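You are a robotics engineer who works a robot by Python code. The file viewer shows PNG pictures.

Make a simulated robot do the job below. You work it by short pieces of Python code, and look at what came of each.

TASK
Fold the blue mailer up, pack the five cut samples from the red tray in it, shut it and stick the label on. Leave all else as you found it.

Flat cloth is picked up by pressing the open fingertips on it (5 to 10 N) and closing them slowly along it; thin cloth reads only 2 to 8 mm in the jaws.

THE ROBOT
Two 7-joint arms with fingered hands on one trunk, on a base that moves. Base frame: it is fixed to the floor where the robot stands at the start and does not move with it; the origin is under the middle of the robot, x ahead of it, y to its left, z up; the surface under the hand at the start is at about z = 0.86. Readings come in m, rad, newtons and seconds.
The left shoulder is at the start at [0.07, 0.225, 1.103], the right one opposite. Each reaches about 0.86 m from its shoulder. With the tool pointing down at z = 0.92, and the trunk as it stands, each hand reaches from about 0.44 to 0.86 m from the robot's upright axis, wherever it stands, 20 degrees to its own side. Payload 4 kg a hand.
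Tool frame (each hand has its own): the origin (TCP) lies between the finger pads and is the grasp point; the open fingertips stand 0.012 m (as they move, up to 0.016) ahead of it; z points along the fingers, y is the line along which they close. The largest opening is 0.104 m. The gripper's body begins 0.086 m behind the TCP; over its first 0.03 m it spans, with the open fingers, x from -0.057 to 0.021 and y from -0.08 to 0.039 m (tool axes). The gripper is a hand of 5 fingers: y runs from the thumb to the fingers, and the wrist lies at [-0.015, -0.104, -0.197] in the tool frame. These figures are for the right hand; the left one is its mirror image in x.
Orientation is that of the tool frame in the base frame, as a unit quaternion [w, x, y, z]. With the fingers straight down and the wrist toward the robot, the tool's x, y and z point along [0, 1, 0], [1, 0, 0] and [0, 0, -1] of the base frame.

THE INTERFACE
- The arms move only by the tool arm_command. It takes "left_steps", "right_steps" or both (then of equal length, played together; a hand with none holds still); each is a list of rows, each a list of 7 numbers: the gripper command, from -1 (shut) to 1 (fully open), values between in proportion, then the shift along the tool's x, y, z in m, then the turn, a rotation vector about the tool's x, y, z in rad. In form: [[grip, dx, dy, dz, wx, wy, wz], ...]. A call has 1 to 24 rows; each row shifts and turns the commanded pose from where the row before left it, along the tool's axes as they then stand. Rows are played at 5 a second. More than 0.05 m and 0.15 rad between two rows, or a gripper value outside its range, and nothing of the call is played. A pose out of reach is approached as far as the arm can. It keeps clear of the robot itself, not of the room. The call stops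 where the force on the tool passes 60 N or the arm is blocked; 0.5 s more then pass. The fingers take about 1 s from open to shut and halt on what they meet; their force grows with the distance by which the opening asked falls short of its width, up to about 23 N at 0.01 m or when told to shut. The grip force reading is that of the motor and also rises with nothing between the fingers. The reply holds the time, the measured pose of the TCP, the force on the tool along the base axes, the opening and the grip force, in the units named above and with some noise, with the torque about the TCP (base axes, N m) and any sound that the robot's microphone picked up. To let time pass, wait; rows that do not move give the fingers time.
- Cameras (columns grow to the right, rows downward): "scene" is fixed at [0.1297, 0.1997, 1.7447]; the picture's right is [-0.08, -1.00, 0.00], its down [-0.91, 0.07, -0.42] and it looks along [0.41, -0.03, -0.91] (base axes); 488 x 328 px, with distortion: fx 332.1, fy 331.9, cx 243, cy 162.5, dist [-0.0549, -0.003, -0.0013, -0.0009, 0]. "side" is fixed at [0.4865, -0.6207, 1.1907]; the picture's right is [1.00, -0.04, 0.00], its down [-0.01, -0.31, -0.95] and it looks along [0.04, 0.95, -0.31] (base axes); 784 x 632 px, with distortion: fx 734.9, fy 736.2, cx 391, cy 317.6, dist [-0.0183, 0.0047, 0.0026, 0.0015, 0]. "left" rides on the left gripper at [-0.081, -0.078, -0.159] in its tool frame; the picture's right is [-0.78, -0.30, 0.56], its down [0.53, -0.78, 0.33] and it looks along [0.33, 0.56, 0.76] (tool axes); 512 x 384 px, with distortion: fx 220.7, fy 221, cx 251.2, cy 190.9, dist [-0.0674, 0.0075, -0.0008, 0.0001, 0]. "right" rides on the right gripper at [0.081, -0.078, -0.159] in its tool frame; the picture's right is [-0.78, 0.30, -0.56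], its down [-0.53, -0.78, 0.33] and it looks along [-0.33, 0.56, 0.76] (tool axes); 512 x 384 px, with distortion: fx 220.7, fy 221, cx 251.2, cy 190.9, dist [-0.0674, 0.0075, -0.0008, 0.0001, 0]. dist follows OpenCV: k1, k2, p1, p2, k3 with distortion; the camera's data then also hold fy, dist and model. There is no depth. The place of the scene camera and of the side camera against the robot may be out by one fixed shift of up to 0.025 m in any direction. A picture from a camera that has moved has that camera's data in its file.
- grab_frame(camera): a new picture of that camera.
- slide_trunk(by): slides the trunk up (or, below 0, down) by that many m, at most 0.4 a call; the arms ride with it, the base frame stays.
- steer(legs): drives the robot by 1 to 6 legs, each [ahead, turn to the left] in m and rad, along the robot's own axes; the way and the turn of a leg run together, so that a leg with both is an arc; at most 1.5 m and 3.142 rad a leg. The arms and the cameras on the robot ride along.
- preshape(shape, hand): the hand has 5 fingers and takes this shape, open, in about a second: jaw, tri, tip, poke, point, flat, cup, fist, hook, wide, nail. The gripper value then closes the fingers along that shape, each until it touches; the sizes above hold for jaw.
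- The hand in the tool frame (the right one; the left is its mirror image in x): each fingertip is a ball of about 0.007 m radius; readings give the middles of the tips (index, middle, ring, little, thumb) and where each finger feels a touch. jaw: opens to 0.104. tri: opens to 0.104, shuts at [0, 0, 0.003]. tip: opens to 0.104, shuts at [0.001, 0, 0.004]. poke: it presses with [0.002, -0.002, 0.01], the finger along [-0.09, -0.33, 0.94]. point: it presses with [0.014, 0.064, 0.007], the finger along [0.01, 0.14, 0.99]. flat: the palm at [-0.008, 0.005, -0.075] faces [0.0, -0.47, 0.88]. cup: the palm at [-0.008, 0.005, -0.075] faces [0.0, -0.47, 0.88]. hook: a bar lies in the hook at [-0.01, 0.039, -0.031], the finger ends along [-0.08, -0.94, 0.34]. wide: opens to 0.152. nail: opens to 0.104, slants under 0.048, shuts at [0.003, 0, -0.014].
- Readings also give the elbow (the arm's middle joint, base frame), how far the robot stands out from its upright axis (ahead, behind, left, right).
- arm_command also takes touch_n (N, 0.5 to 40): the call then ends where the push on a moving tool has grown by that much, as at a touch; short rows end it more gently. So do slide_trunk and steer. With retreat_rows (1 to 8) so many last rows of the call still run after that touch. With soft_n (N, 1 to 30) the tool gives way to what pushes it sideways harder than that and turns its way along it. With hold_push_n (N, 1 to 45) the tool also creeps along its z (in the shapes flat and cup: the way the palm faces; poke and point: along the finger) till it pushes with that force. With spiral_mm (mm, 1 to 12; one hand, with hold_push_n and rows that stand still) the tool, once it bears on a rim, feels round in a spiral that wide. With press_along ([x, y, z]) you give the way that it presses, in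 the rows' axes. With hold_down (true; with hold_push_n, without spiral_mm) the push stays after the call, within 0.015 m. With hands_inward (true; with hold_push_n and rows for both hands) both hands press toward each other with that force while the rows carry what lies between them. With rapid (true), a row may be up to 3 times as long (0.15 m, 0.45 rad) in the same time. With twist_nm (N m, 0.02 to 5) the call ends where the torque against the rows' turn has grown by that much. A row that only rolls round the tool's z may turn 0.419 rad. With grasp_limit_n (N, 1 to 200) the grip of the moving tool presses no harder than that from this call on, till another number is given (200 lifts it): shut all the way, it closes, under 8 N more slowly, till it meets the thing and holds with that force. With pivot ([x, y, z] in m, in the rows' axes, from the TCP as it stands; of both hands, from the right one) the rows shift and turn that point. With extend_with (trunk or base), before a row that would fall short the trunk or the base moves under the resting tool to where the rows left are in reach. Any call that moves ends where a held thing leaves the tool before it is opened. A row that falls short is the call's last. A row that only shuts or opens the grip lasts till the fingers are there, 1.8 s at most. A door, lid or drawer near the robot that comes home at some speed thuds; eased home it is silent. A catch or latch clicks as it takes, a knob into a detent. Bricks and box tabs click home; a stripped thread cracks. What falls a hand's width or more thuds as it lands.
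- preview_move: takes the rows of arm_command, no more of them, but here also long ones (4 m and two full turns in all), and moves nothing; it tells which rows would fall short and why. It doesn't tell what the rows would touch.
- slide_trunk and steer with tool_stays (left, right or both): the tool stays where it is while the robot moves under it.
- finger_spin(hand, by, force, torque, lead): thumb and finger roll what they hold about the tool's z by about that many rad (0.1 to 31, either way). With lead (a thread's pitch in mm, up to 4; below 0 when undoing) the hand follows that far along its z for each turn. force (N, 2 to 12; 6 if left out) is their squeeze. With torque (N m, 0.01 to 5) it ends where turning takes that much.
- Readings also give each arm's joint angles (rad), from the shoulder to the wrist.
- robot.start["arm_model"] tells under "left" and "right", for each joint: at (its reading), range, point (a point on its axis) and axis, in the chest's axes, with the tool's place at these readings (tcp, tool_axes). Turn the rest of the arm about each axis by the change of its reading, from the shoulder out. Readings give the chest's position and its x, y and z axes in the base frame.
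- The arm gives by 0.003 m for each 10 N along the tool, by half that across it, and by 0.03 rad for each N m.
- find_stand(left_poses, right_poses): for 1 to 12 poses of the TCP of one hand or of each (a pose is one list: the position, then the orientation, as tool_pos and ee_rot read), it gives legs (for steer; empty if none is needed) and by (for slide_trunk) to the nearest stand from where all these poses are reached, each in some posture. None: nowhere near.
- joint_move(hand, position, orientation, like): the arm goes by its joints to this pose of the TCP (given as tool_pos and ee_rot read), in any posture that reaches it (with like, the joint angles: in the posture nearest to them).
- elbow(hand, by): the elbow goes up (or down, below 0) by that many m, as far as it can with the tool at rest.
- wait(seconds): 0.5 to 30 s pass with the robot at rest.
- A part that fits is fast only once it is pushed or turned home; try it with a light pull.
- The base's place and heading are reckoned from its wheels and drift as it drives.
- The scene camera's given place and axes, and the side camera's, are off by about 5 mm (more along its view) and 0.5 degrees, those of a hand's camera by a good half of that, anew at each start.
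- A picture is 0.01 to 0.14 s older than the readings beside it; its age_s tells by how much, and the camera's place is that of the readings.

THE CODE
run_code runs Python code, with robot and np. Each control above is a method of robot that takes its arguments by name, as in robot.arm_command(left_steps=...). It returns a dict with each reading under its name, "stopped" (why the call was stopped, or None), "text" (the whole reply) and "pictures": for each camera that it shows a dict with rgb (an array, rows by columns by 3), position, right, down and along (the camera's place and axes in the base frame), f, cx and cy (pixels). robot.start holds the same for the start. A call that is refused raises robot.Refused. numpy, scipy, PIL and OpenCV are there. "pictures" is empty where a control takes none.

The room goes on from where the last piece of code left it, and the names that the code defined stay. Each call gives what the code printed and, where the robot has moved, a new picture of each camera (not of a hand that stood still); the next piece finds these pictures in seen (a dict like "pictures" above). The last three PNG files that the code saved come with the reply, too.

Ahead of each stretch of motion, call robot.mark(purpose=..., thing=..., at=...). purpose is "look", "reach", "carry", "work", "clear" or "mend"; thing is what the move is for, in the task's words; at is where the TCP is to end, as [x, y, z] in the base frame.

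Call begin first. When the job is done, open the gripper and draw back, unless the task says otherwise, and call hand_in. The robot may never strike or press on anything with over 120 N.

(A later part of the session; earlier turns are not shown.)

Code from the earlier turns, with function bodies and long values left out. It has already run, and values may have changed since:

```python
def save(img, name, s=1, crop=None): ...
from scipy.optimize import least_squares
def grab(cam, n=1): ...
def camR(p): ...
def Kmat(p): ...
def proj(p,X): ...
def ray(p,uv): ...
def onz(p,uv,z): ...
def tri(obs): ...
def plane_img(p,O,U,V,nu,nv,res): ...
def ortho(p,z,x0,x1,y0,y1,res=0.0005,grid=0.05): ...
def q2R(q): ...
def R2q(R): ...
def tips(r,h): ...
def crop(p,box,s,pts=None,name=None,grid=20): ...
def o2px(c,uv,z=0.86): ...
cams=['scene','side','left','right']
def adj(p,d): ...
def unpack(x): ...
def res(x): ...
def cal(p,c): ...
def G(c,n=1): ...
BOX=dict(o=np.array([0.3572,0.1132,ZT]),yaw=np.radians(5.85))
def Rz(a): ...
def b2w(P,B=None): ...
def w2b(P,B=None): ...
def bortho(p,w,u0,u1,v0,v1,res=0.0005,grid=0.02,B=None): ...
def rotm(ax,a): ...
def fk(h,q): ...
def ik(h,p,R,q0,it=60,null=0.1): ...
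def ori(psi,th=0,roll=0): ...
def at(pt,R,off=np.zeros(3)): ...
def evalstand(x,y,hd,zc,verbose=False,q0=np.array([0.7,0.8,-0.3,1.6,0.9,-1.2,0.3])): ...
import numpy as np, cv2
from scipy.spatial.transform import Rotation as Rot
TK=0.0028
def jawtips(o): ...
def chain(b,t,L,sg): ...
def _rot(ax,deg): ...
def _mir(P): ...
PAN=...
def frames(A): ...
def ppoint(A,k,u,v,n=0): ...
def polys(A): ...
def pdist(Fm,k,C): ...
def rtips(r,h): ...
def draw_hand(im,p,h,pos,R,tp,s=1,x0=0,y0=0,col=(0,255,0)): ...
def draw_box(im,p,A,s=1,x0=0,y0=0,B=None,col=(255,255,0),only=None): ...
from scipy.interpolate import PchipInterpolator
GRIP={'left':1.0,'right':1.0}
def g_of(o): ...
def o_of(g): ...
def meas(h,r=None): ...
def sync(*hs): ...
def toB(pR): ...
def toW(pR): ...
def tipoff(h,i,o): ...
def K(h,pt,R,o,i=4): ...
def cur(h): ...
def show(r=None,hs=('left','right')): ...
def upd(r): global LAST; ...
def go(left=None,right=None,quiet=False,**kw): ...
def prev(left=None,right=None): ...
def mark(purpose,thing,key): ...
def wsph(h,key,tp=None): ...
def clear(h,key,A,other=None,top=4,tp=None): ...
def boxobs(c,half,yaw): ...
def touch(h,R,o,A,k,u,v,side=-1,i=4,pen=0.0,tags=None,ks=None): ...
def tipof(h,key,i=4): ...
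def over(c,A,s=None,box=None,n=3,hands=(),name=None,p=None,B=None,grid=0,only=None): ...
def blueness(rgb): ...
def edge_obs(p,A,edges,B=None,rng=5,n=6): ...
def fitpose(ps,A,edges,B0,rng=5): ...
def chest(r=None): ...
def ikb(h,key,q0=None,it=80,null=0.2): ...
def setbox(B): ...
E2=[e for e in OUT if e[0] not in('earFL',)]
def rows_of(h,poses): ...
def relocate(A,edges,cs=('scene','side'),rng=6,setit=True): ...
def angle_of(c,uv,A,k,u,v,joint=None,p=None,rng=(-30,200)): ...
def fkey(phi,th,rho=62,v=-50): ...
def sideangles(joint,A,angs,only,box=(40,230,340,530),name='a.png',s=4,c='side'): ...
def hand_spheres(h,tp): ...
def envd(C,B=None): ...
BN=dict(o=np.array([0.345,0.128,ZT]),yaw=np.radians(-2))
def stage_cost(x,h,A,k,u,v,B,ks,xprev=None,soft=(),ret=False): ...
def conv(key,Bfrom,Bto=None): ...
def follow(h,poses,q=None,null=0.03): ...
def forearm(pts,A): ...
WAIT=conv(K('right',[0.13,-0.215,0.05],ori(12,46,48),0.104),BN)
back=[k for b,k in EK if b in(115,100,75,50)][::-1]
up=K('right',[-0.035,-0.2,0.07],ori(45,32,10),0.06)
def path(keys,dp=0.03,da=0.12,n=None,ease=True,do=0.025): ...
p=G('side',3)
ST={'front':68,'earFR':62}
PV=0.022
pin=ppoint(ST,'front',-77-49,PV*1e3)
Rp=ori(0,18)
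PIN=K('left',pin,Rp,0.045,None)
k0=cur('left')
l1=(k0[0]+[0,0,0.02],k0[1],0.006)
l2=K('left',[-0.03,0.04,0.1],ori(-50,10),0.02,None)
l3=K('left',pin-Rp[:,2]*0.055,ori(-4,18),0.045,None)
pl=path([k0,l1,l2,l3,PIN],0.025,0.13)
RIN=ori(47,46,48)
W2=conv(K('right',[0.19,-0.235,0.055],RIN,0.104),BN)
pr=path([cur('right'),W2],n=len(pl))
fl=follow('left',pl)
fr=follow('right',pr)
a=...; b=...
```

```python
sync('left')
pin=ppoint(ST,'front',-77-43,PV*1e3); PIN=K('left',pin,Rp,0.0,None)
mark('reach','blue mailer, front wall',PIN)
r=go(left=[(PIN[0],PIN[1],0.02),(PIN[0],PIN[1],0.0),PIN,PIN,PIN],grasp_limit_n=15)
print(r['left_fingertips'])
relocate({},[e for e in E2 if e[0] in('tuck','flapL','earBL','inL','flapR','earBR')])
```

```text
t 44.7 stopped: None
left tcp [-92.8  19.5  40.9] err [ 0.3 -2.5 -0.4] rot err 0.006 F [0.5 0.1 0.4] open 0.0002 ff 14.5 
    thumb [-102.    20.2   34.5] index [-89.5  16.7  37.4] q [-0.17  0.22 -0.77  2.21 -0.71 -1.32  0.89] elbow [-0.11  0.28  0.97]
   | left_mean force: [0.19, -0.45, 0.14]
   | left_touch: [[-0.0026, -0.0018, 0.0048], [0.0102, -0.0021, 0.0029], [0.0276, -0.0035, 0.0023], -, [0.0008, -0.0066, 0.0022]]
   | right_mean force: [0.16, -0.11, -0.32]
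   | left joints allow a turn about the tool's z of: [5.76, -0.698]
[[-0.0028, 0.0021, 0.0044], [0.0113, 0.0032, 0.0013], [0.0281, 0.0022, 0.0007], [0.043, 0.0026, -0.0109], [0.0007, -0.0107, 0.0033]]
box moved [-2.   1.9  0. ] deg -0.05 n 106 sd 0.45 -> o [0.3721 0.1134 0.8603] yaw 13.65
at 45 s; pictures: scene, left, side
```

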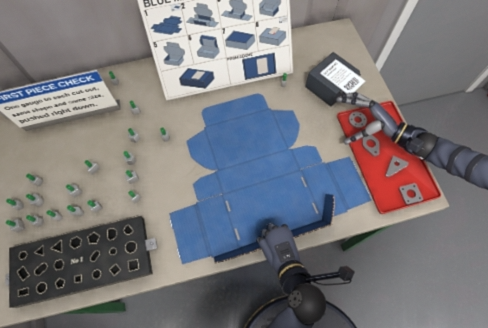

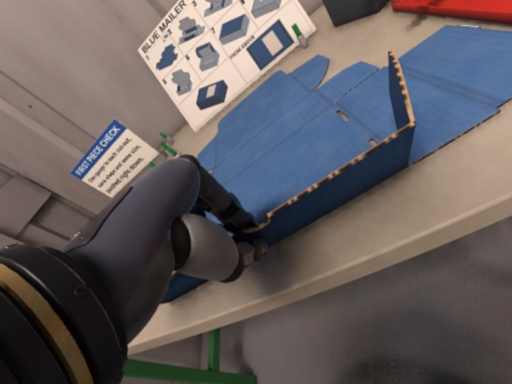

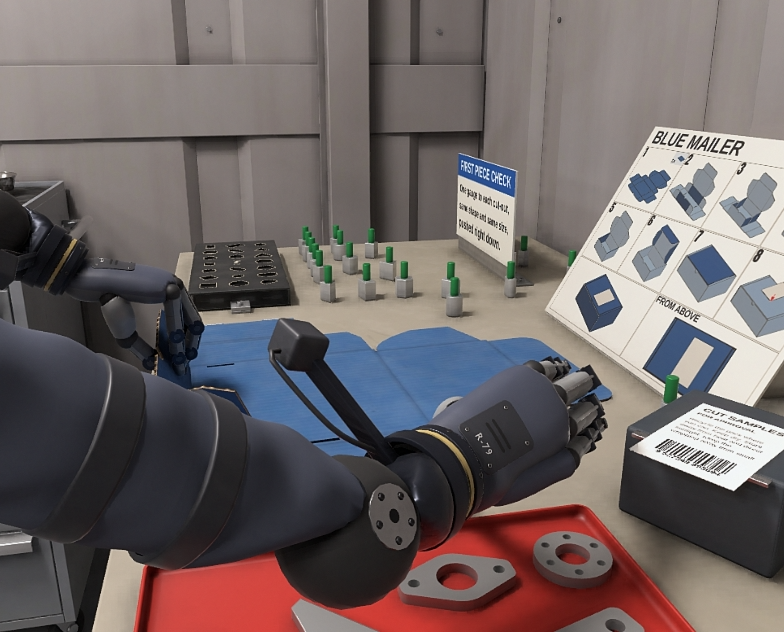

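```python
_fr0=frames
def root(A):
    R=_rot([0,1,0],A.get('tau',0)); c=np.array([-0.077,0,TK/2]); return R,c+np.array([A.get('du',0),0,A.get('dw',0)])-R@c
def frames(A):
    Fm=_fr0(A)
    if 'tau' in A:
        R0,t0=root(A); Fm={k:(R0@R,R0@t+t0) for k,(R,t) in Fm.items()}
    return Fm
Bc=dict(o=BOX['o'].copy(),yaw=BOX['yaw']); PINB=cur('left')
def Bmix(s): return dict(o=Bc['o']*(1-s)+BN['o']*s,yaw=Bc['yaw']*(1-s)+BN['yaw']*s)
def carry(s,tau,du,dw):
    R0,t0=root(dict(tau=tau,du=du,dw=dw)); return conv((R0@PINB[0]+t0,R0@PINB[1],0.0),Bmix(s))
ks=[cur('left'),carry(0.05,3,0.002,0.015),carry(0.5,10,0.012,0.05),carry(0.95,17,0.02,0.09),carry(1,23,0.026,0.12)]
pl=path(ks,0.015,0.06); print(len(pl)); prev(left=pl)
mark('carry','blue mailer, tilt it by the front wall',pl[-1])
r=go(left=pl+[pl[-1]]*3)
setbox(BN)
A={**ST,'tau':29,'du':0.026,'dw':0.12,'back':12,'lid':12,'tuck':5}
over('right',A,2.2,name='a.png'); over('side',A,1.6,name='b.png'); _=over('scene',A,4,(130,70,460,300),name='c.png')
```

```text
11
every row is in reach
left fingertips at the last pose, as now bent (base frame): [[0.3, 0.147, 1.019], [0.301, 0.16, 1.021], [0.301, 0.177, 1.022], [0.303, 0.192, 1.035], [0.287, 0.151, 1.021]]
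t 47.6 stopped: None
left tcp [-63.4  52.2 164.8] err [ 0.6 -0.7  1.2] rot err 0.004 F [ 0.4 -0.3 -1.2] open 0.0002 ff 15.0 
    thumb [-73.3  52.8 162.2] index [-63.5  43.  160.5] q [ 0.45  0.36 -0.58  2.34  0.34 -1.99  0.67] elbow [0.08 0.35 1.02]
   | left_mean force: [-0.21, -0.6, -0.22]
   | left_touch: [[-0.009, -0.0013, 0.0049], [0.0107, -0.0035, 0.0035], [0.0275, -0.0054, 0.0013], -, [-0.0016, -0.0051, 0.0014]]
   | right_mean force: [0.11, 0.27, -0.01]
   | left joints allow a turn about the tool's z of: [4.189, -0.175]
at 48 s; pictures: scene, left, side, a.png, b.png, c.png
```

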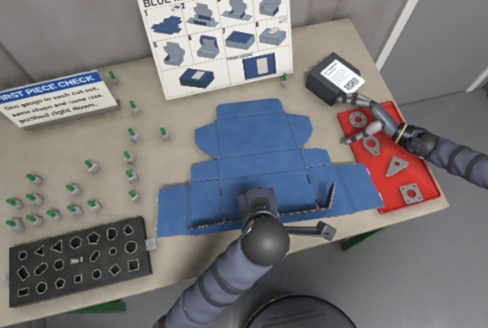

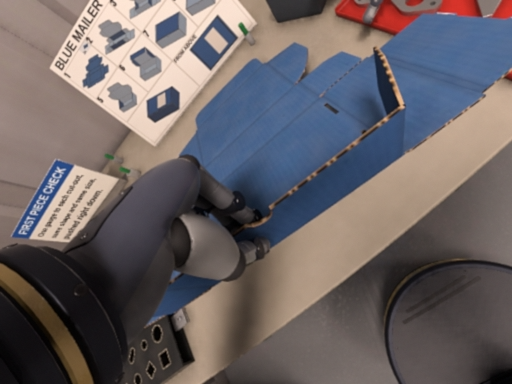

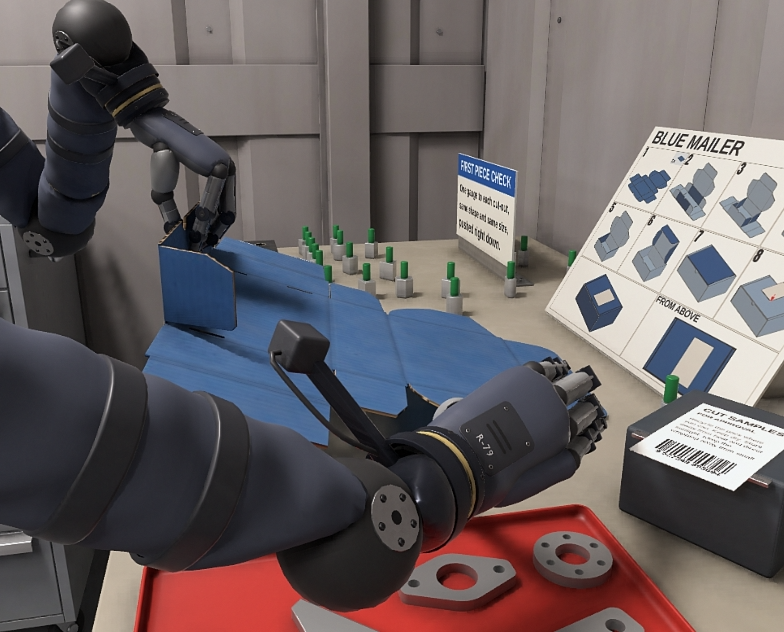

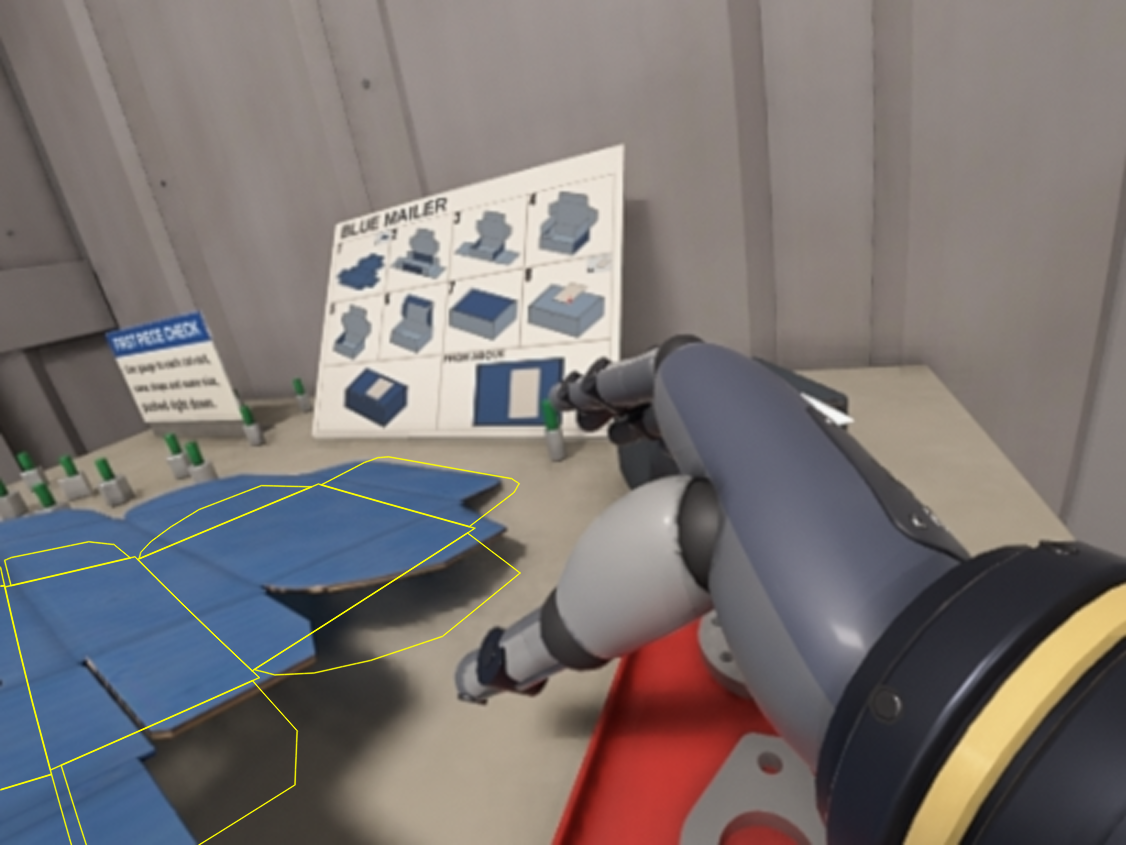

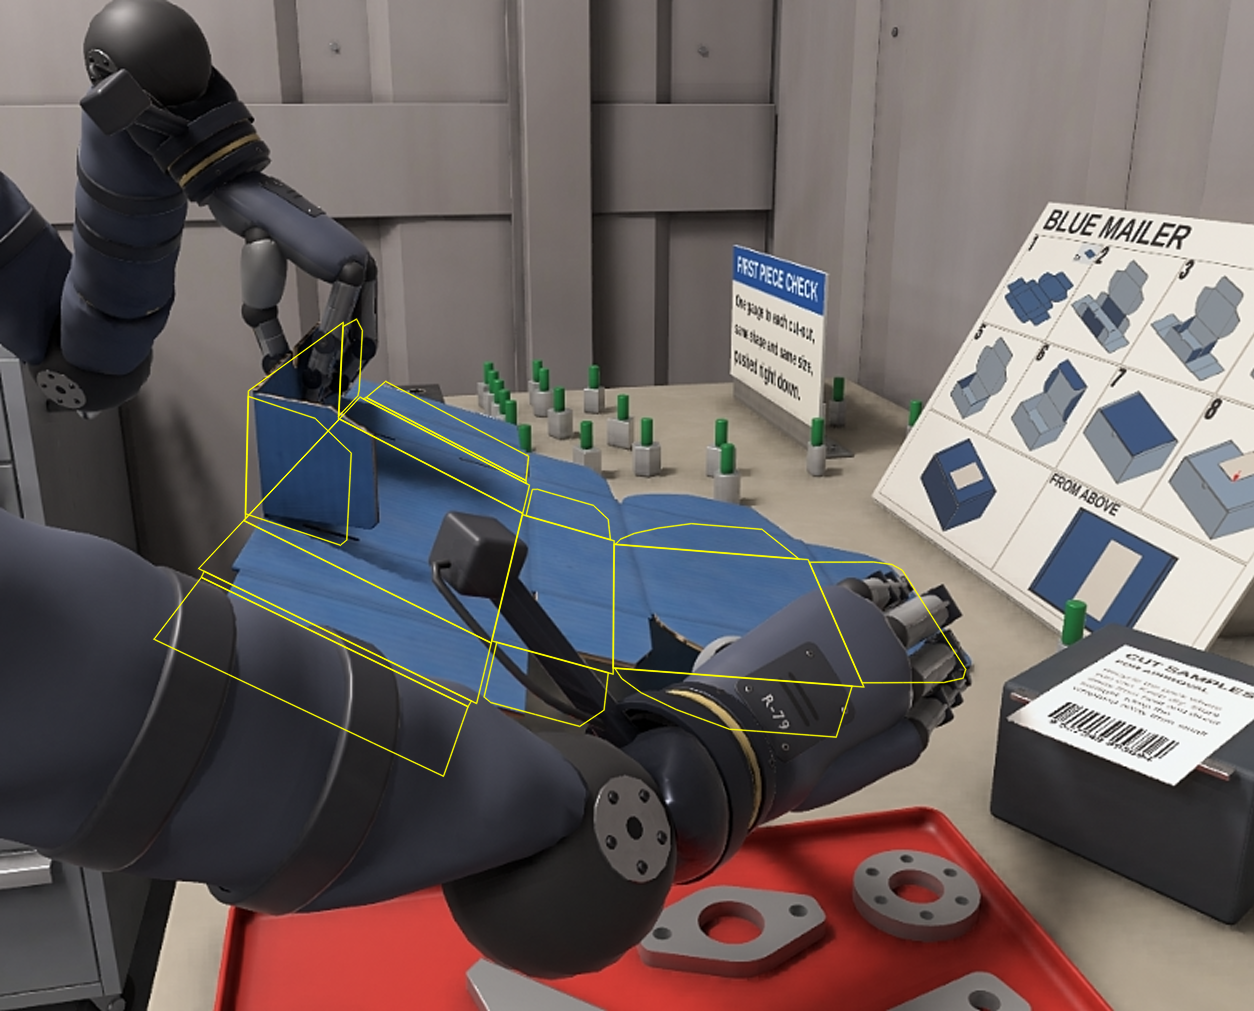

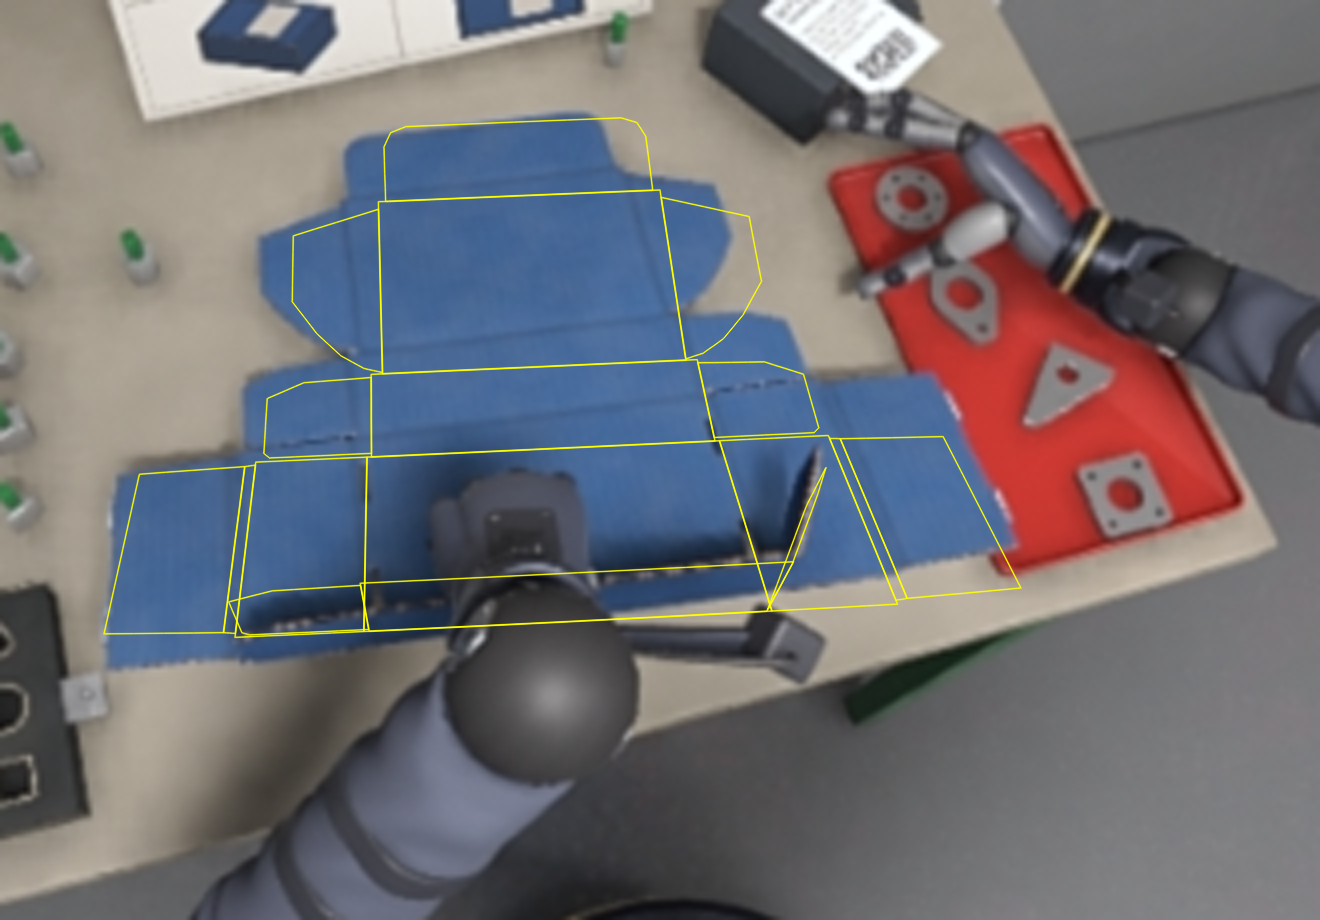

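```python
def root(A):
    R=_rot([0,1,0],A.get('tau',0))@_rot([1,0,0],A.get('roll',0)); c=np.array([-0.077,0,TK/2]); return R,c+np.array([A.get('du',0),0,A.get('dw',0)])-R@c
def px(xy,s,x0=0,y0=0): return np.array([x0+(xy[0]+.5)/s-.5,y0+(xy[1]+.5)/s-.5])
def fitpts(obs,A,free,pose=True,B=None,prior={}):
    B=B or BOX
    def mk(x):
        A2=dict(A); A2.update({k:x[i]*(0.001 if k in('du','dw') else 1) for i,k in enumerate(free)})
        return A2,(dict(o=B['o']+[x[-3]/1e3,x[-2]/1e3,0],yaw=B['yaw']+np.radians(x[-1])) if pose else B)
    def rs(x):
        A2,B2=mk(x); return np.concatenate([proj(p,b2w(ppoint(A2,k,u,v),B2))[0]-uv for p,k,u,v,uv in obs]+[[(A2[k]-m)/sd for k,(m,sd) in prior.items()]])
    x0=[A.get(k,0)*(1000 if k in('du','dw') else 1) for k in free]+([0,0,0] if pose else [])
    s=least_squares(rs,x0,loss='soft_l1'); A2,B2=mk(s.x)
    print({k:round(float(A2[k]),4 if k in('du','dw') else 1) for k in free},'o',B2['o'],'yaw %.2f'%np.degrees(B2['yaw']),'res',np.round(s.fun,1))
    return A2,B2
ps={c:G(c,3) for c in cams}
sc=lambda k,u,v,xy:(ps['scene'],k,u,v,px(xy,4,130,70)); rc=lambda k,u,v,xy:(ps['right'],k,u,v,px(xy,2.2)); sd_=lambda k,u,v,xy:(ps['side'],k,u,v,px(xy,1.6))
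obs=[sc('inL',70,268.5,(118,474)),sc('inL',-70,268.5,(106,668)),sc('inR',70,-268.5,(936,375)),sc('inR',-70,-268.5,(1015,547)),sc('flapL',271,171,(260,237)),sc('flapR',271,-171,(714,185)),sc('flapR',213,-171,(730,238)),
 sc('lid',150,-107,(679,316)),sc('lid',150,107,(354,352)),sc('earBL',132,187,(244,385)),sc('earBR',132,-187,(789,322)),
 rc('lid',150,-107,(264,589)),rc('flapR',271,-171,(506,526)),rc('earBR',132,-187,(314,655)),rc('earBR',79,-115,(87,660)),rc('outR',77,-192,(152,753)),rc('lid',150,107,(123,519)),
 sd_('lid',150,-107,(650,620)),sd_('lid',150,107,(619,498)),sd_('front',-150,-115,(256,392))]
A1,B1=fitpts(obs,{**ST,'tau':20,'du':0.012,'dw':0.12,'back':4,'lid':4,'tuck':2},['tau','dw','roll','back','lid','front','outR','outL'])
print(ppoint(A1,'lid',150,-107),ppoint(A1,'tuck',366,0),ppoint(A1,'flapR',271,-171))
over('right',A1,2.2,name='a.png',p=ps['right'],B=B1); _=over('scene',A1,4,(130,70,460,300),name='c.png',p=ps['scene'],B=B1)
```

```text
{'tau': 18.2, 'dw': 0.1203, 'roll': 0.5, 'back': 1.9, 'lid': 3.4, 'front': 74.2, 'outR': 0.2, 'outL': -0.9} o [0.3608 0.1296 0.8603] yaw 2.74 res [-0.   0.2  0.3 -0.4 -1.2  0.2 -0.   0.3 -0.3 -1.1  0.  -0.4  0.9  0.4 -3.1  0.   1.2 -0.2 -0.4 -0.1 -0.8  0.  -2.  -0.6  1.7  0.3  2.   0.6 -0.9  0.1  0.5 -0.3 -0.6
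  0.2 -0.6 -3.1  0.2  2.6  0.  -0. ]
[ 0.1511 -0.107   0.0523] [ 0.3624 -0.0002  0.0071] [ 0.2689 -0.1711  0.0247]
at 48 s; pictures: a.png, c.png
```

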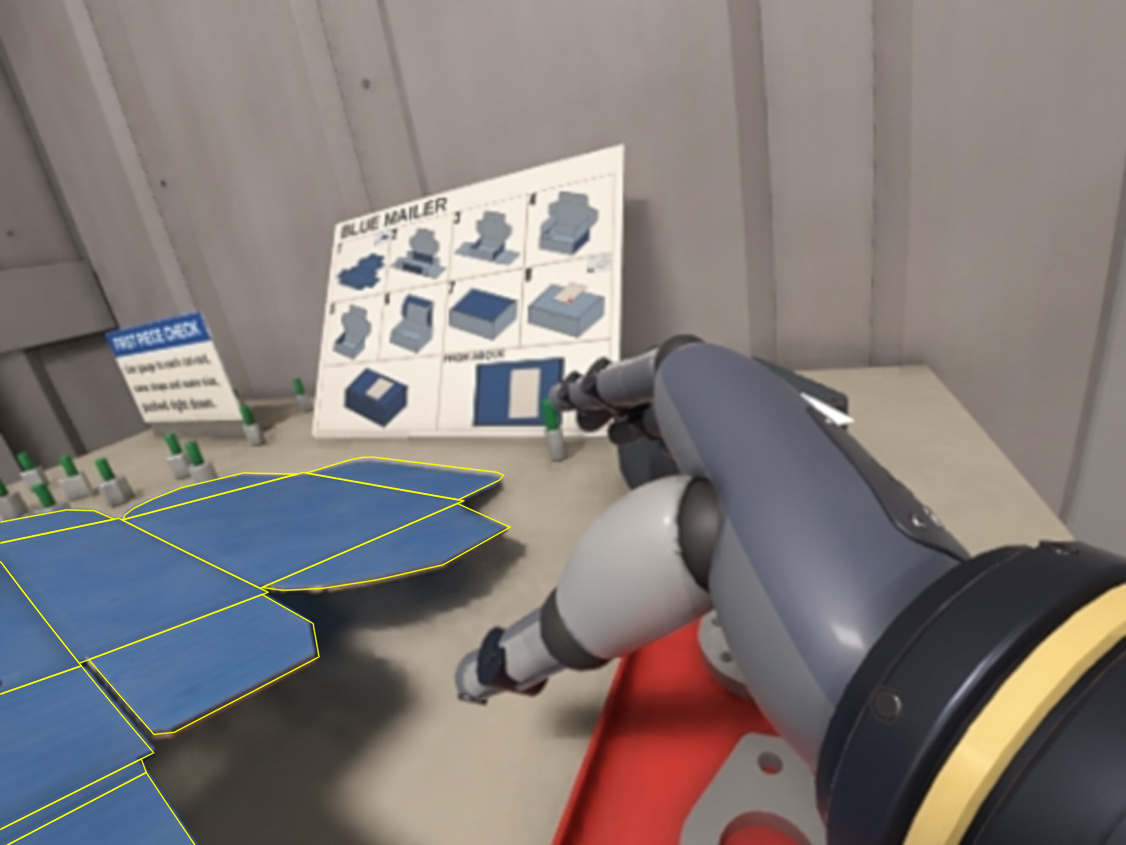

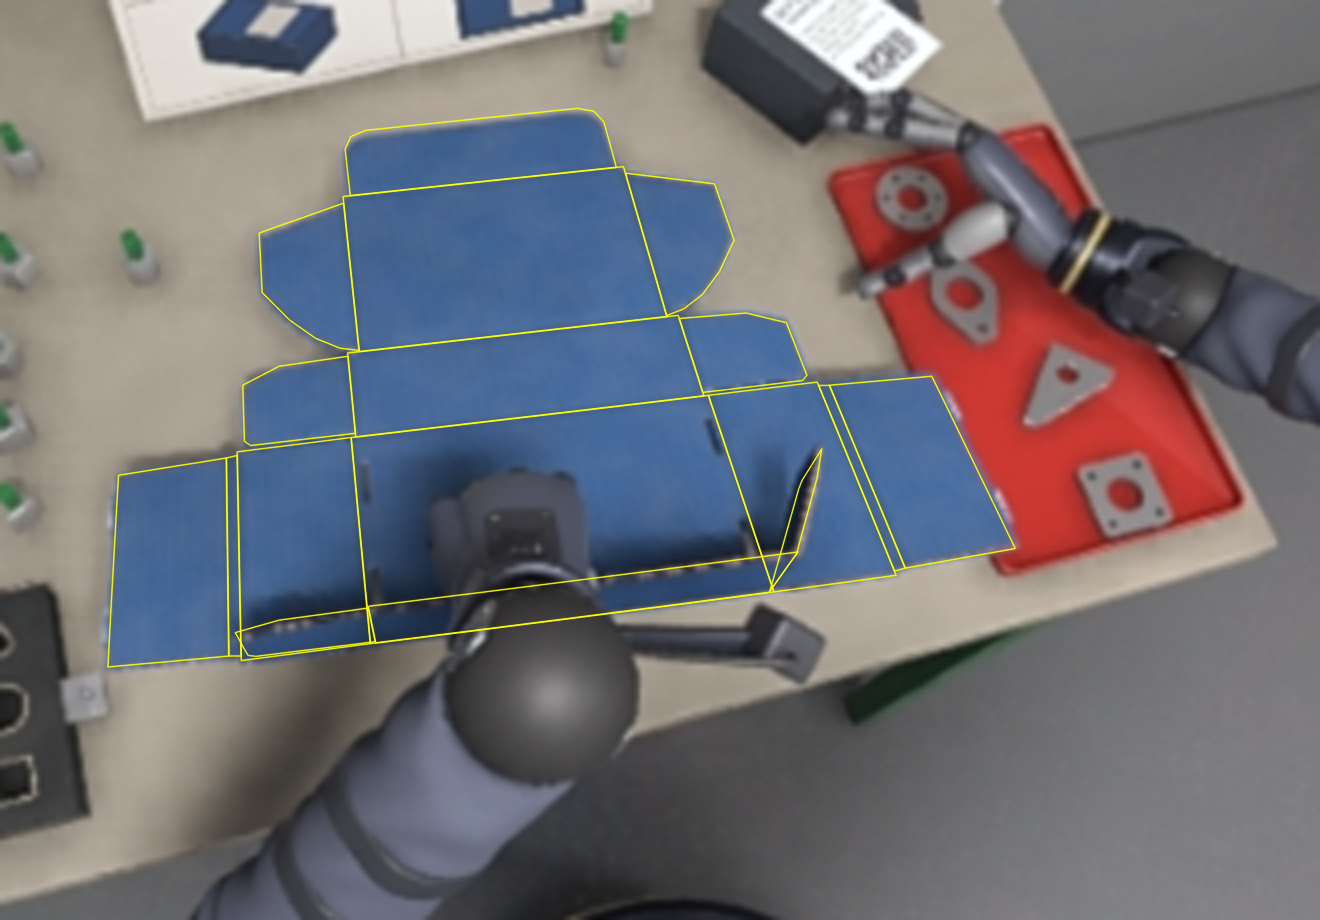

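```python
KSP=dict(back=.15,front=.15,lid=.19,tuck=.18,flapR=.12,flapL=.12,earBR=.06,earBL=.06,earFR=.06,earFL=.06,outR=.10,outL=.10,topR=.1,inR=.1,topL=.1,inL=.1)
def settle(sph,A,free,ks,ref={}):
    C,Rr=sph
    def rs(x):
        A2={**A,**dict(zip(free,x))}; Fm=frames(A2); r=[np.sqrt(KSP[k])*np.radians(a-ref.get(k,0)) for k,a in zip(free,x)]
        for k in ks: r.append(np.sqrt(2e4)*max(0,-(pdist(Fm,k,C)[0]-Rr).min()))
        return np.array(r)
    x=np.array([A.get(k,0)+6. for k in free]); s=least_squares(rs,x,x_scale=5,max_nfev=60,method='trf')
    return {**A,**dict(zip(free,np.round(s.x,1)))}
def polar(r,al,v): return [0.077+r*np.cos(np.radians(al)),v,TK/2+r*np.sin(np.radians(al))]
HOLD2=K('left',[-0.028,0.03,TK+0.008],ori(0,-3),0.104,0)
print('hold',clear('left',HOLD2,ST,None,5))
BKD=[(.088,7.5,-.108,(44,46,48)),(.089,8,-.108,(26,47,48)),(.092,12,-.110,(12,49,50)),(.093,20,-.110,(10,50,54)),(.092,30,-.108,(12,49,58)),(.086,42,-.105,(22,45,62)),(.076,55,-.101,(32,42,64)),(.067,68,-.098,(37,39,64)),(.064,85,-.097,(38,37,63)),(.063,105,-.097,(38,36,62)),(.063,122,-.097,(38,34,60))]
BK=[K('right',polar(r,al,v),ori(*o),0.099) for r,al,v,o in BKD]
A={**ST,'back':25,'flapR':10,'earBR':5}
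for d,k in zip(BKD,BK):
    C,Rr,T=wsph('right',k); m=np.char.startswith(T,'thumb')
    A['back']=max(A['back'],d[1]+12)
    A=settle((C[m],Rr[m]),A,['back','flapR','earBR','lid'],['back','lid','flapR','earBR'])
    Fm=frames(A); oth=min((((pdist(Fm,kk,C[~m])[0]-Rr[~m]).min(),kk,T[~m][np.argmin(pdist(Fm,kk,C[~m])[0]-Rr[~m])]) for kk in PAN))
    print(d[1],{k_:float(A[k_]) for k_ in ['back','flapR','earBR','lid']},'other',round(oth[0]*1e3),oth[1:],'| env',[round(float((x-Rr).min()*1e3)) for x in envd(C)],'| hold',clear('left',HOLD2,{**A},k,3))
```

```text
hold base/middle3 -2 table/middle3 1 front/thumb1 7 base/middle2 16 front/thumb3 32
7.5 {'back': 0.0, 'flapR': 0.0, 'earBR': -0.0, 'lid': -0.0} other 31 ('inR', np.str_('wrist')) | env [3, 11] | hold base/middle3 -2 table/middle3 1 front/thumb1 7
8 {'back': 26.6, 'flapR': 13.7, 'earBR': 0.0, 'lid': 3.0} other -10 ('flapR', np.str_('index1')) | env [4, 16] | hold base/middle3 -2 table/middle3 1 front/thumb1 7
12 {'back': 0.0, 'flapR': -0.0, 'earBR': -0.0, 'lid': 0.0} other 20 ('inR', np.str_('wrist')) | env [11, 41] | hold base/middle3 -2 table/middle3 1 front/thumb1 7
20 {'back': -0.0, 'flapR': -0.0, 'earBR': 0.0, 'lid': 0.0} other 25 ('inR', np.str_('wrist')) | env [24, 47] | hold base/middle3 -2 table/middle3 1 front/thumb1 7
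30 {'back': 0.0, 'flapR': -0.0, 'earBR': 0.0, 'lid': 0.0} other 35 ('inR', np.str_('wrist')) | env [38, 50] | hold base/middle3 -2 table/middle3 1 front/thumb1 7
42 {'back': 0.0, 'flapR': -0.0, 'earBR': -0.0, 'lid': -0.0} other 46 ('inR', np.str_('wrist')) | env [49, 41] | hold base/middle3 -2 table/middle3 1 front/thumb1 7
55 {'back': 0.0, 'flapR': -0.0, 'earBR': -0.0, 'lid': 0.0} other 53 ('inR', np.str_('wrist')) | env [54, 41] | hold base/middle3 -2 table/middle3 1 front/thumb1 7
68 {'back': 0.0, 'flapR': -0.0, 'earBR': -0.0, 'lid': 0.0} other 53 ('flapR', np.str_('little3')) | env [55, 44] | hold base/middle3 -2 table/middle3 1 front/thumb1 7
85 {'back': 0.0, 'flapR': -0.0, 'earBR': -0.0, 'lid': 0.0} other 55 ('flapR', np.str_('little3')) | env [57, 51] | hold base/middle3 -2 table/middle3 1 front/thumb1 7
105 {'back': 0.0, 'flapR': -0.0, 'earBR': -0.0, 'lid': -0.0} other 53 ('flapR', np.str_('little3')) | env [54, 51] | hold base/middle3 -2 table/middle3 1 front/thumb1 7
122 {'back': 0.0, 'flapR': -0.0, 'earBR': -0.0, 'lid': -0.0} other 48 ('flapR', np.str_('little3')) | env [46, 51] | hold base/middle3 -2 table/middle3 1 front/thumb1 7
at 48 s; pictures: none, as the robot has not moved
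```

```python
def rest_on(C,Rr,A,joint,ks,a0):
    "lower joint from a0 till a panel of ks meets the spheres"
    a=a0
    for i in range(60):
        Fm=frames({**A,joint:a}); d=min((pdist(Fm,k,C)[0]-Rr).min() for k in ks)
        if d<0.0002 or a<-5: break
        a-=np.degrees(d/0.2)
    return a
def backstate(k,al):
    C,Rr,T=wsph('right',k); m=np.char.startswith(T,'thumb'); best=None
    for g in (0,8,16,24):
        for e in (0,10,20):
            A={**ST,'flapR':g,'earBR':e}; a=rest_on(C[m],Rr[m],A,'back',['back','lid','flapR','earBR'],al+45)
            E=0.06*np.radians(a)+0.5*0.1*np.radians(a)**2+0.02*np.radians(g)+0.06*np.radians(g)**2+0.01*np.radians(e)+0.03*np.radians(e)**2
            if best is None or E<best[0]: best=(E,{**A,'back':a})
    return best[1],C,Rr,T,m
def showback(BKD):
    for r_,al,v,o in BKD:
        k=K('right',polar(r_,al,v),ori(*o),0.099); A,C,Rr,T,m=backstate(k,al); out=[]
        for da in (-7,0,7):
            Fm=frames({**A,'back':A['back']+da}); out.append(min(((round((pdist(Fm,kk,C[~m])[0]-Rr[~m]).min()*1e3),kk,str(T[~m][np.argmin(pdist(Fm,kk,C[~m])[0]-Rr[~m])])) for kk in PAN)))
        print(al,o,round(A['back']),A['flapR'],A['earBR'],out,[round(float((x-Rr).min()*1e3)) for x in envd(C)],'|',clear('left',HOLD2,A,k,3)[32:])
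showback(BKD)
```

```text
7.5 (44, 46, 48) 23 24 0 [(-6, 'lid', 'middle3'), (-8, 'lid', 'index3'), (-2, 'flapR', 'index1')] [3, 11] | front/thumb1 7
8 (26, 47, 48) 30 8 0 [(-9, 'flapR', 'middle1'), (-9, 'flapR', 'index1'), (-1, 'flapR', 'index1')] [4, 16] | front/thumb1 7
12 (12, 49, 50) 34 8 0 [(-9, 'flapR', 'index2'), (1, 'flapR', 'index1'), (10, 'flapR', 'index1')] [11, 41] | front/thumb1 7
20 (10, 50, 54) 39 16 0 [(7, 'flapR', 'index2'), (16, 'flapR', 'index1'), (19, 'earBR', 'palm')] [24, 47] | front/thumb1 7
30 (12, 49, 58) 45 24 0 [(19, 'flapR', 'index1'), (26, 'flapR', 'palm'), (23, 'earBR', 'palm')] [38, 50] | front/thumb1 7
42 (22, 45, 62) 52 24 0 [(22, 'flapR', 'index1'), (27, 'flapR', 'palm'), (31, 'flapR', 'palm')] [49, 41] | front/thumb1 7
55 (32, 42, 64) 64 16 0 [(19, 'flapR', 'palm'), (26, 'flapR', 'palm'), (31, 'earBR', 'flange')] [54, 41] | front/thumb1 7
68 (37, 39, 64) 77 0 0 [(15, 'flapR', 'palm'), (24, 'flapR', 'palm'), (30, 'earBR', 'flange')] [55, 44] | front/thumb1 7
85 (38, 37, 63) 95 0 0 [(27, 'flapR', 'palm'), (32, 'earBR', 'flange'), (32, 'earBR', 'flange')] [57, 51] | front/thumb1 7
105 (38, 36, 62) 115 0 0 [(33, 'earBR', 'palm'), (35, 'earBR', 'flange'), (36, 'earBR', 'flange')] [54, 51] | front/thumb1 7
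122 (38, 34, 60) 133 0 0 [(36, 'earBR', 'palm'), (38, 'earBR', 'flange'), (41, 'earBR', 'flange')] [46, 51] | tuck/flange 6
at 48 s; pictures: none, as the robot has not moved
```

```python
def crosscheck(r_,al,v,o,phis=(5,12,18,24,30,36,42)):
    k=K('right',polar(r_,al,v),ori(*o),0.099); C,Rr,T=wsph('right',k); m=~np.char.startswith(T,'thumb'); out=[]
    for ph in phis:
        for g in (0,15):
            Fm=frames({**ST,'back':ph,'flapR':g}); out.append(min(((pdist(Fm,kk,C[m])[0]-Rr[m]).min(),kk) for kk in ['lid','flapR','earBR','tuck']))
    Fm=frames(ST); o2=min(((pdist(Fm,kk,C[m])[0]-Rr[m]).min(),kk) for kk in ['outR','inR','earFR'])
    return min(out),o2,min(float((x-Rr)[m].min()) for x in envd(C)),k
for r_,al,v in [(.09,8,-.110),(.09,8,-.118),(.094,8,-.124)]:
    L=[]
    for ps_ in (-5,2,9,16):
        for th in (44,50,56,62):
            for ro in (36,42,48,54,60):
                a,b,c,k=crosscheck(r_,al,v,(ps_,th,ro),(12,20,26,32,40)); L.append((min(a[0],b[0],c),(ps_,th,ro),a,b,c,k))
    L.sort(key=lambda t:-t[0])
    for t in L[:4]:
        A=backstate(t[5],al)[0]; print(v,t[1],round(t[2][0]*1e3),t[2][1],round(t[3][0]*1e3),t[3][1],round(t[4]*1e3),'sheet',round(A['back']),A['flapR'],A['earBR'])
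```

```text
-0.11 (-5, 44, 60) 3 flapR 3 earFR 9 sheet 47 0 20
-0.11 (2, 50, 54) -1 flapR 5 earFR 9 sheet 50 0 20
-0.11 (-5, 44, 54) -2 flapR 0 earFR 20 sheet 49 0 20
-0.11 (2, 50, 60) 1 flapR -3 inR 0 sheet 47 0 20
-0.118 (-5, 44, 54) 6 flapR 7 earFR 20 sheet 44 0 20
-0.118 (-5, 44, 60) 11 flapR 6 inR 9 sheet 42 0 20
-0.118 (2, 50, 54) 5 flapR 6 inR 9 sheet 45 0 20
-0.118 (-5, 44, 48) 3 flapR 4 earFR 29 sheet 45 0 20
-0.124 (-5, 44, 54) 12 flapR 14 earFR 20 sheet 36 0 20
-0.124 (-5, 44, 48) 8 flapR 11 earFR 30 sheet 37 0 20
-0.124 (-5, 44, 60) 17 earBR 7 inR 10 sheet 33 0 20
-0.124 (2, 44, 60) 8 flapR 7 inR 10 sheet 23 0 20
at 48 s; pictures: none, as the robot has not moved
```

```python
BKD=[(.098,7.3,-.126,(5,45,56)),(.098,16,-.125,(5,46,58)),(.096,27,-.119,(10,46,60)),(.087,40,-.107,(22,45,62)),(.076,55,-.101,(32,42,64)),(.067,68,-.098,(37,39,64)),(.064,85,-.097,(38,37,63)),(.063,105,-.097,(38,36,62)),(.063,120,-.097,(38,34,60))]
showback(BKD)
a,b,c,k=crosscheck(*BKD[0]); print(a,b,c)
a,b,c,k=crosscheck(*BKD[1],phis=(20,26,32,38)); print(a,b,c)
# tilted blank, expressed in the target frame
AT={**A1,'du':0.0,'dw':0.12,'roll':0}
INS=K('right',polar(.098,7.3,-.126),ori(40,45,50),0.099)
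I0=K('right',[0.178,-0.19,0.02],ori(44,45,50),0.099)
for k in [cur('right'),I0,INS]:
    (q,e,pts),=follow('right',[k]); print(clear('right',k,AT,None,5),forearm(pts,AT),np.round(q,1))
for dw,ps_ in [(.12,40),(.09,36),(.06,28),(.04,18),(.02,8),(0.0,5)]:
    k=K('right',polar(.098,7.3,-.126),ori(ps_,45,50+(40-ps_)/35*6),0.099)
    tau=np.degrees(np.arcsin(min((dw-0.024)/0.25,dw/0.44))); A={**ST,'tau':tau,'dw':dw,'du':0.0}
    (q,e,pts),=follow('right',[k]); print(dw,round(tau),clear('right',k,A,None,6),forearm(pts,A),np.round(q,1))
print(toB(meas('left'))[0], Rot.from_matrix(toB(meas('left'))[1]@ori(0,0).T).as_rotvec(degrees=True))
print(w2b(b2w(ppoint(A1,'front',-77,0),B1)))
```

```text
7.3 (5, 45, 56) 19 8 0 [(10, 'flapR', 'index3'), (6, 'flapR', 'index3'), (12, 'inR', 'wrist')] [5, 19] | front/thumb1 7
16 (5, 46, 58) 29 8 0 [(6, 'flapR', 'index3'), (20, 'flapR', 'index2'), (21, 'inR', 'wrist')] [19, 28] | front/thumb1 7
27 (10, 46, 60) 39 16 0 [(17, 'flapR', 'index2'), (29, 'flapR', 'index1'), (33, 'earBR', 'palm')] [36, 40] | front/thumb1 7
40 (22, 45, 62) 50 24 0 [(21, 'flapR', 'index1'), (29, 'flapR', 'palm'), (32, 'flapR', 'palm')] [47, 39] | front/thumb1 7
55 (32, 42, 64) 64 16 0 [(19, 'flapR', 'palm'), (26, 'flapR', 'palm'), (31, 'earBR', 'flange')] [54, 41] | front/thumb1 7
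68 (37, 39, 64) 77 0 0 [(15, 'flapR', 'palm'), (24, 'flapR', 'palm'), (30, 'earBR', 'flange')] [55, 44] | front/thumb1 7
85 (38, 37, 63) 95 0 0 [(27, 'flapR', 'palm'), (32, 'earBR', 'flange'), (32, 'earBR', 'flange')] [57, 51] | front/thumb1 7
105 (38, 36, 62) 115 0 0 [(33, 'earBR', 'palm'), (35, 'earBR', 'flange'), (36, 'earBR', 'flange')] [54, 51] | front/thumb1 7
120 (38, 34, 60) 131 0 0 [(36, 'earBR', 'palm'), (38, 'earBR', 'flange'), (41, 'earBR', 'flange')] [48, 52] | front/thumb1 7
(np.float64(0.0030673346727129987), 'flapR') (np.float64(0.011540255853591877), 'inR') 0.014340255853591874
(np.float64(0.007292669395125929), 'flapR') (np.float64(0.021057273979729618), 'inR') 0.023857273979729615
label/little3 16 disp/ring3 28 tray/thumb3 41 table/thumb3 46 flapR/thumb3 60 (np.float64(0.05941426669070108), 'obst') [ 1.   0.7 -1.7  1.   0.7  0.6  1.4]
table/thumb3 10 tray/wrist 17 flapR/thumb3 27 flapR/thumb2 36 label/little1 42 (np.float64(0.02211242965405239), 'obst') [ 0.9  0.6 -1.6  1.   0.8  0.6  1.3]
flapR/thumb2 -2 table/thumb3 4 inR/wrist 7 flapR/thumb3 8 tray/wrist 11 (np.float64(0.012246179957797858), 'inR') [ 0.8  0.5 -1.4  1.   0.9  0.4  1. ]
0.12 16 flapR/thumb2 2 table/thumb3 4 inR/wrist 7 tray/wrist 11 flapR/thumb3 13 earBR/thumb1 30 (np.float64(0.012075952456122654), 'inR') [ 0.8  0.5 -1.4  1.   0.9  0.4  1. ]
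0.09 12 inR/wrist -6 flapR/thumb2 -2 flapR/thumb3 3 table/thumb3 4 tray/wrist 10 earBR/thumb1 22 (np.float64(-0.0010429098839061096), 'inR') [ 0.7  0.5 -1.3  1.1  1.   0.3  0.9]
0.06 8 inR/wrist -14 flapR/thumb3 -7 flapR/thumb2 -6 table/thumb3 4 tray/wrist 8 lid/thumb3 15 (np.float64(-0.00906034658083043), 'inR') [ 0.5  0.4 -0.9  1.2  1.1  0.2  0.5]
0.04 4 inR/wrist -17 flapR/thumb3 -6 flapR/thumb2 -3 table/thumb3 5 tray/wrist 9 earBR/thumb2 10 (np.float64(-0.012440495969058642), 'inR') [ 0.3  0.2 -0.4  1.3  1.2  0.   0. ]
0.02 -1 inR/wrist -9 flapR/thumb3 -6 flapR/thumb2 -2 table/thumb3 5 earBR/thumb2 6 topR/flange 6 (np.float64(-0.004140505446032172), 'inR') [ 0.2 -0.1 -0.1  1.3  1.  -0.  -0.1]
0.0 -6 flapR/thumb3 -6 flapR/thumb2 -3 inR/flange 1 table/thumb3 5 earBR/thumb2 7 topR/flange 7 (np.float64(0.00797212728603007), 'inR') [ 0.1 -0.1 -0.   1.3  0.9  0.  -0.1]
[-0.0476  0.0196  0.1648] [-0.1701  5.1028 -0.0272]
[-0.0491 -0.0033  0.1217]
at 48 s; pictures: none, as the robot has not moved
```

```python
def rotkey(k,c,deg,ax=(0,0,1),shift=(0,0,0)):
    R=_rot(ax,deg); c=np.asarray(c,float); return (c+R@(k[0]-c)+shift,R@k[1],k[2])
kl=rotkey(cur('left'),[-0.049,0,0.12],-5.0,shift=[-0.012,0.003,0])
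I0=K('right',[0.181,-0.19,0.022],ori(44,46,46),0.104)
pl=path([cur('left'),kl],n=6); pr=path([cur('right'),I0],n=6)
print([clear('right',k,AT,None,2) for k in pr[1::2]]); prev(pl,pr)
mark('reach','blue mailer, back wall',I0)
r=go(pl,pr)
ps={c:G(c,3) for c in cams}
A2={**A1,'du':0.016}
over('right',A2,2.2,name='a.png',p=ps['right']); _=over('scene',A2,4,(130,70,460,300),name='c.png',p=ps['scene'])
```

```text
['label/little2 20 disp/little3 29', 'table/thumb3 22 label/little2 30', 'table/thumb3 12 flapR/thumb3 24']
every row is in reach
left fingertips at the last pose, as now bent (base frame): [[0.289, 0.143, 1.019], [0.292, 0.163, 1.021], [0.291, 0.179, 1.022], [0.296, 0.195, 1.035], [0.278, 0.152, 1.021]]
right fingertips at the last pose, as now bent (base frame): [[0.618, -0.055, 0.945], [0.626, -0.063, 0.933], [0.634, -0.073, 0.923], [0.634, -0.099, 0.919], [0.519, -0.068, 0.882]]
t 49.4 stopped: None
left tcp [-56.7  23.  163.7] err [1.9 0.1 0.1] rot err 0.003 F [-0.2 -0.1 -1.3] open 0.0002 ff 14.3 
    thumb [-67.   25.1 162.1] index [-53.4  20.8 159.4] q [ 0.43  0.4  -0.56  2.38  0.4  -1.96  0.61] elbow [0.07 0.36 1.01]
right tcp [ 231.3 -184.    51.5] err [-0.1  1.2 -0.9] rot err 0.003 F [-0.8 -1.1 -0.4] open 0.0987 ff 0.1 
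    thumb [ 181.6 -188.2   21.1] index [ 279.8 -172.4   84.2] q [ 0.91  0.63 -1.53  1.03  0.79  0.54  1.2 ] elbow [ 0.22 -0.38  1.12]
   | left_touch: [[-0.0025, -0.0004, 0.004], [0.0076, -0.0026, 0.0022], [0.0266, -0.0059, -0.0001], -, [0.0028, -0.0053, 0.0017]]
   | left joints allow a turn about the tool's z of: [4.189, -0.175]
   | right joints allow a turn about the tool's z of: [2.793, -0.524]
at 49 s; pictures: scene, right, left, side, a.png, c.png
```

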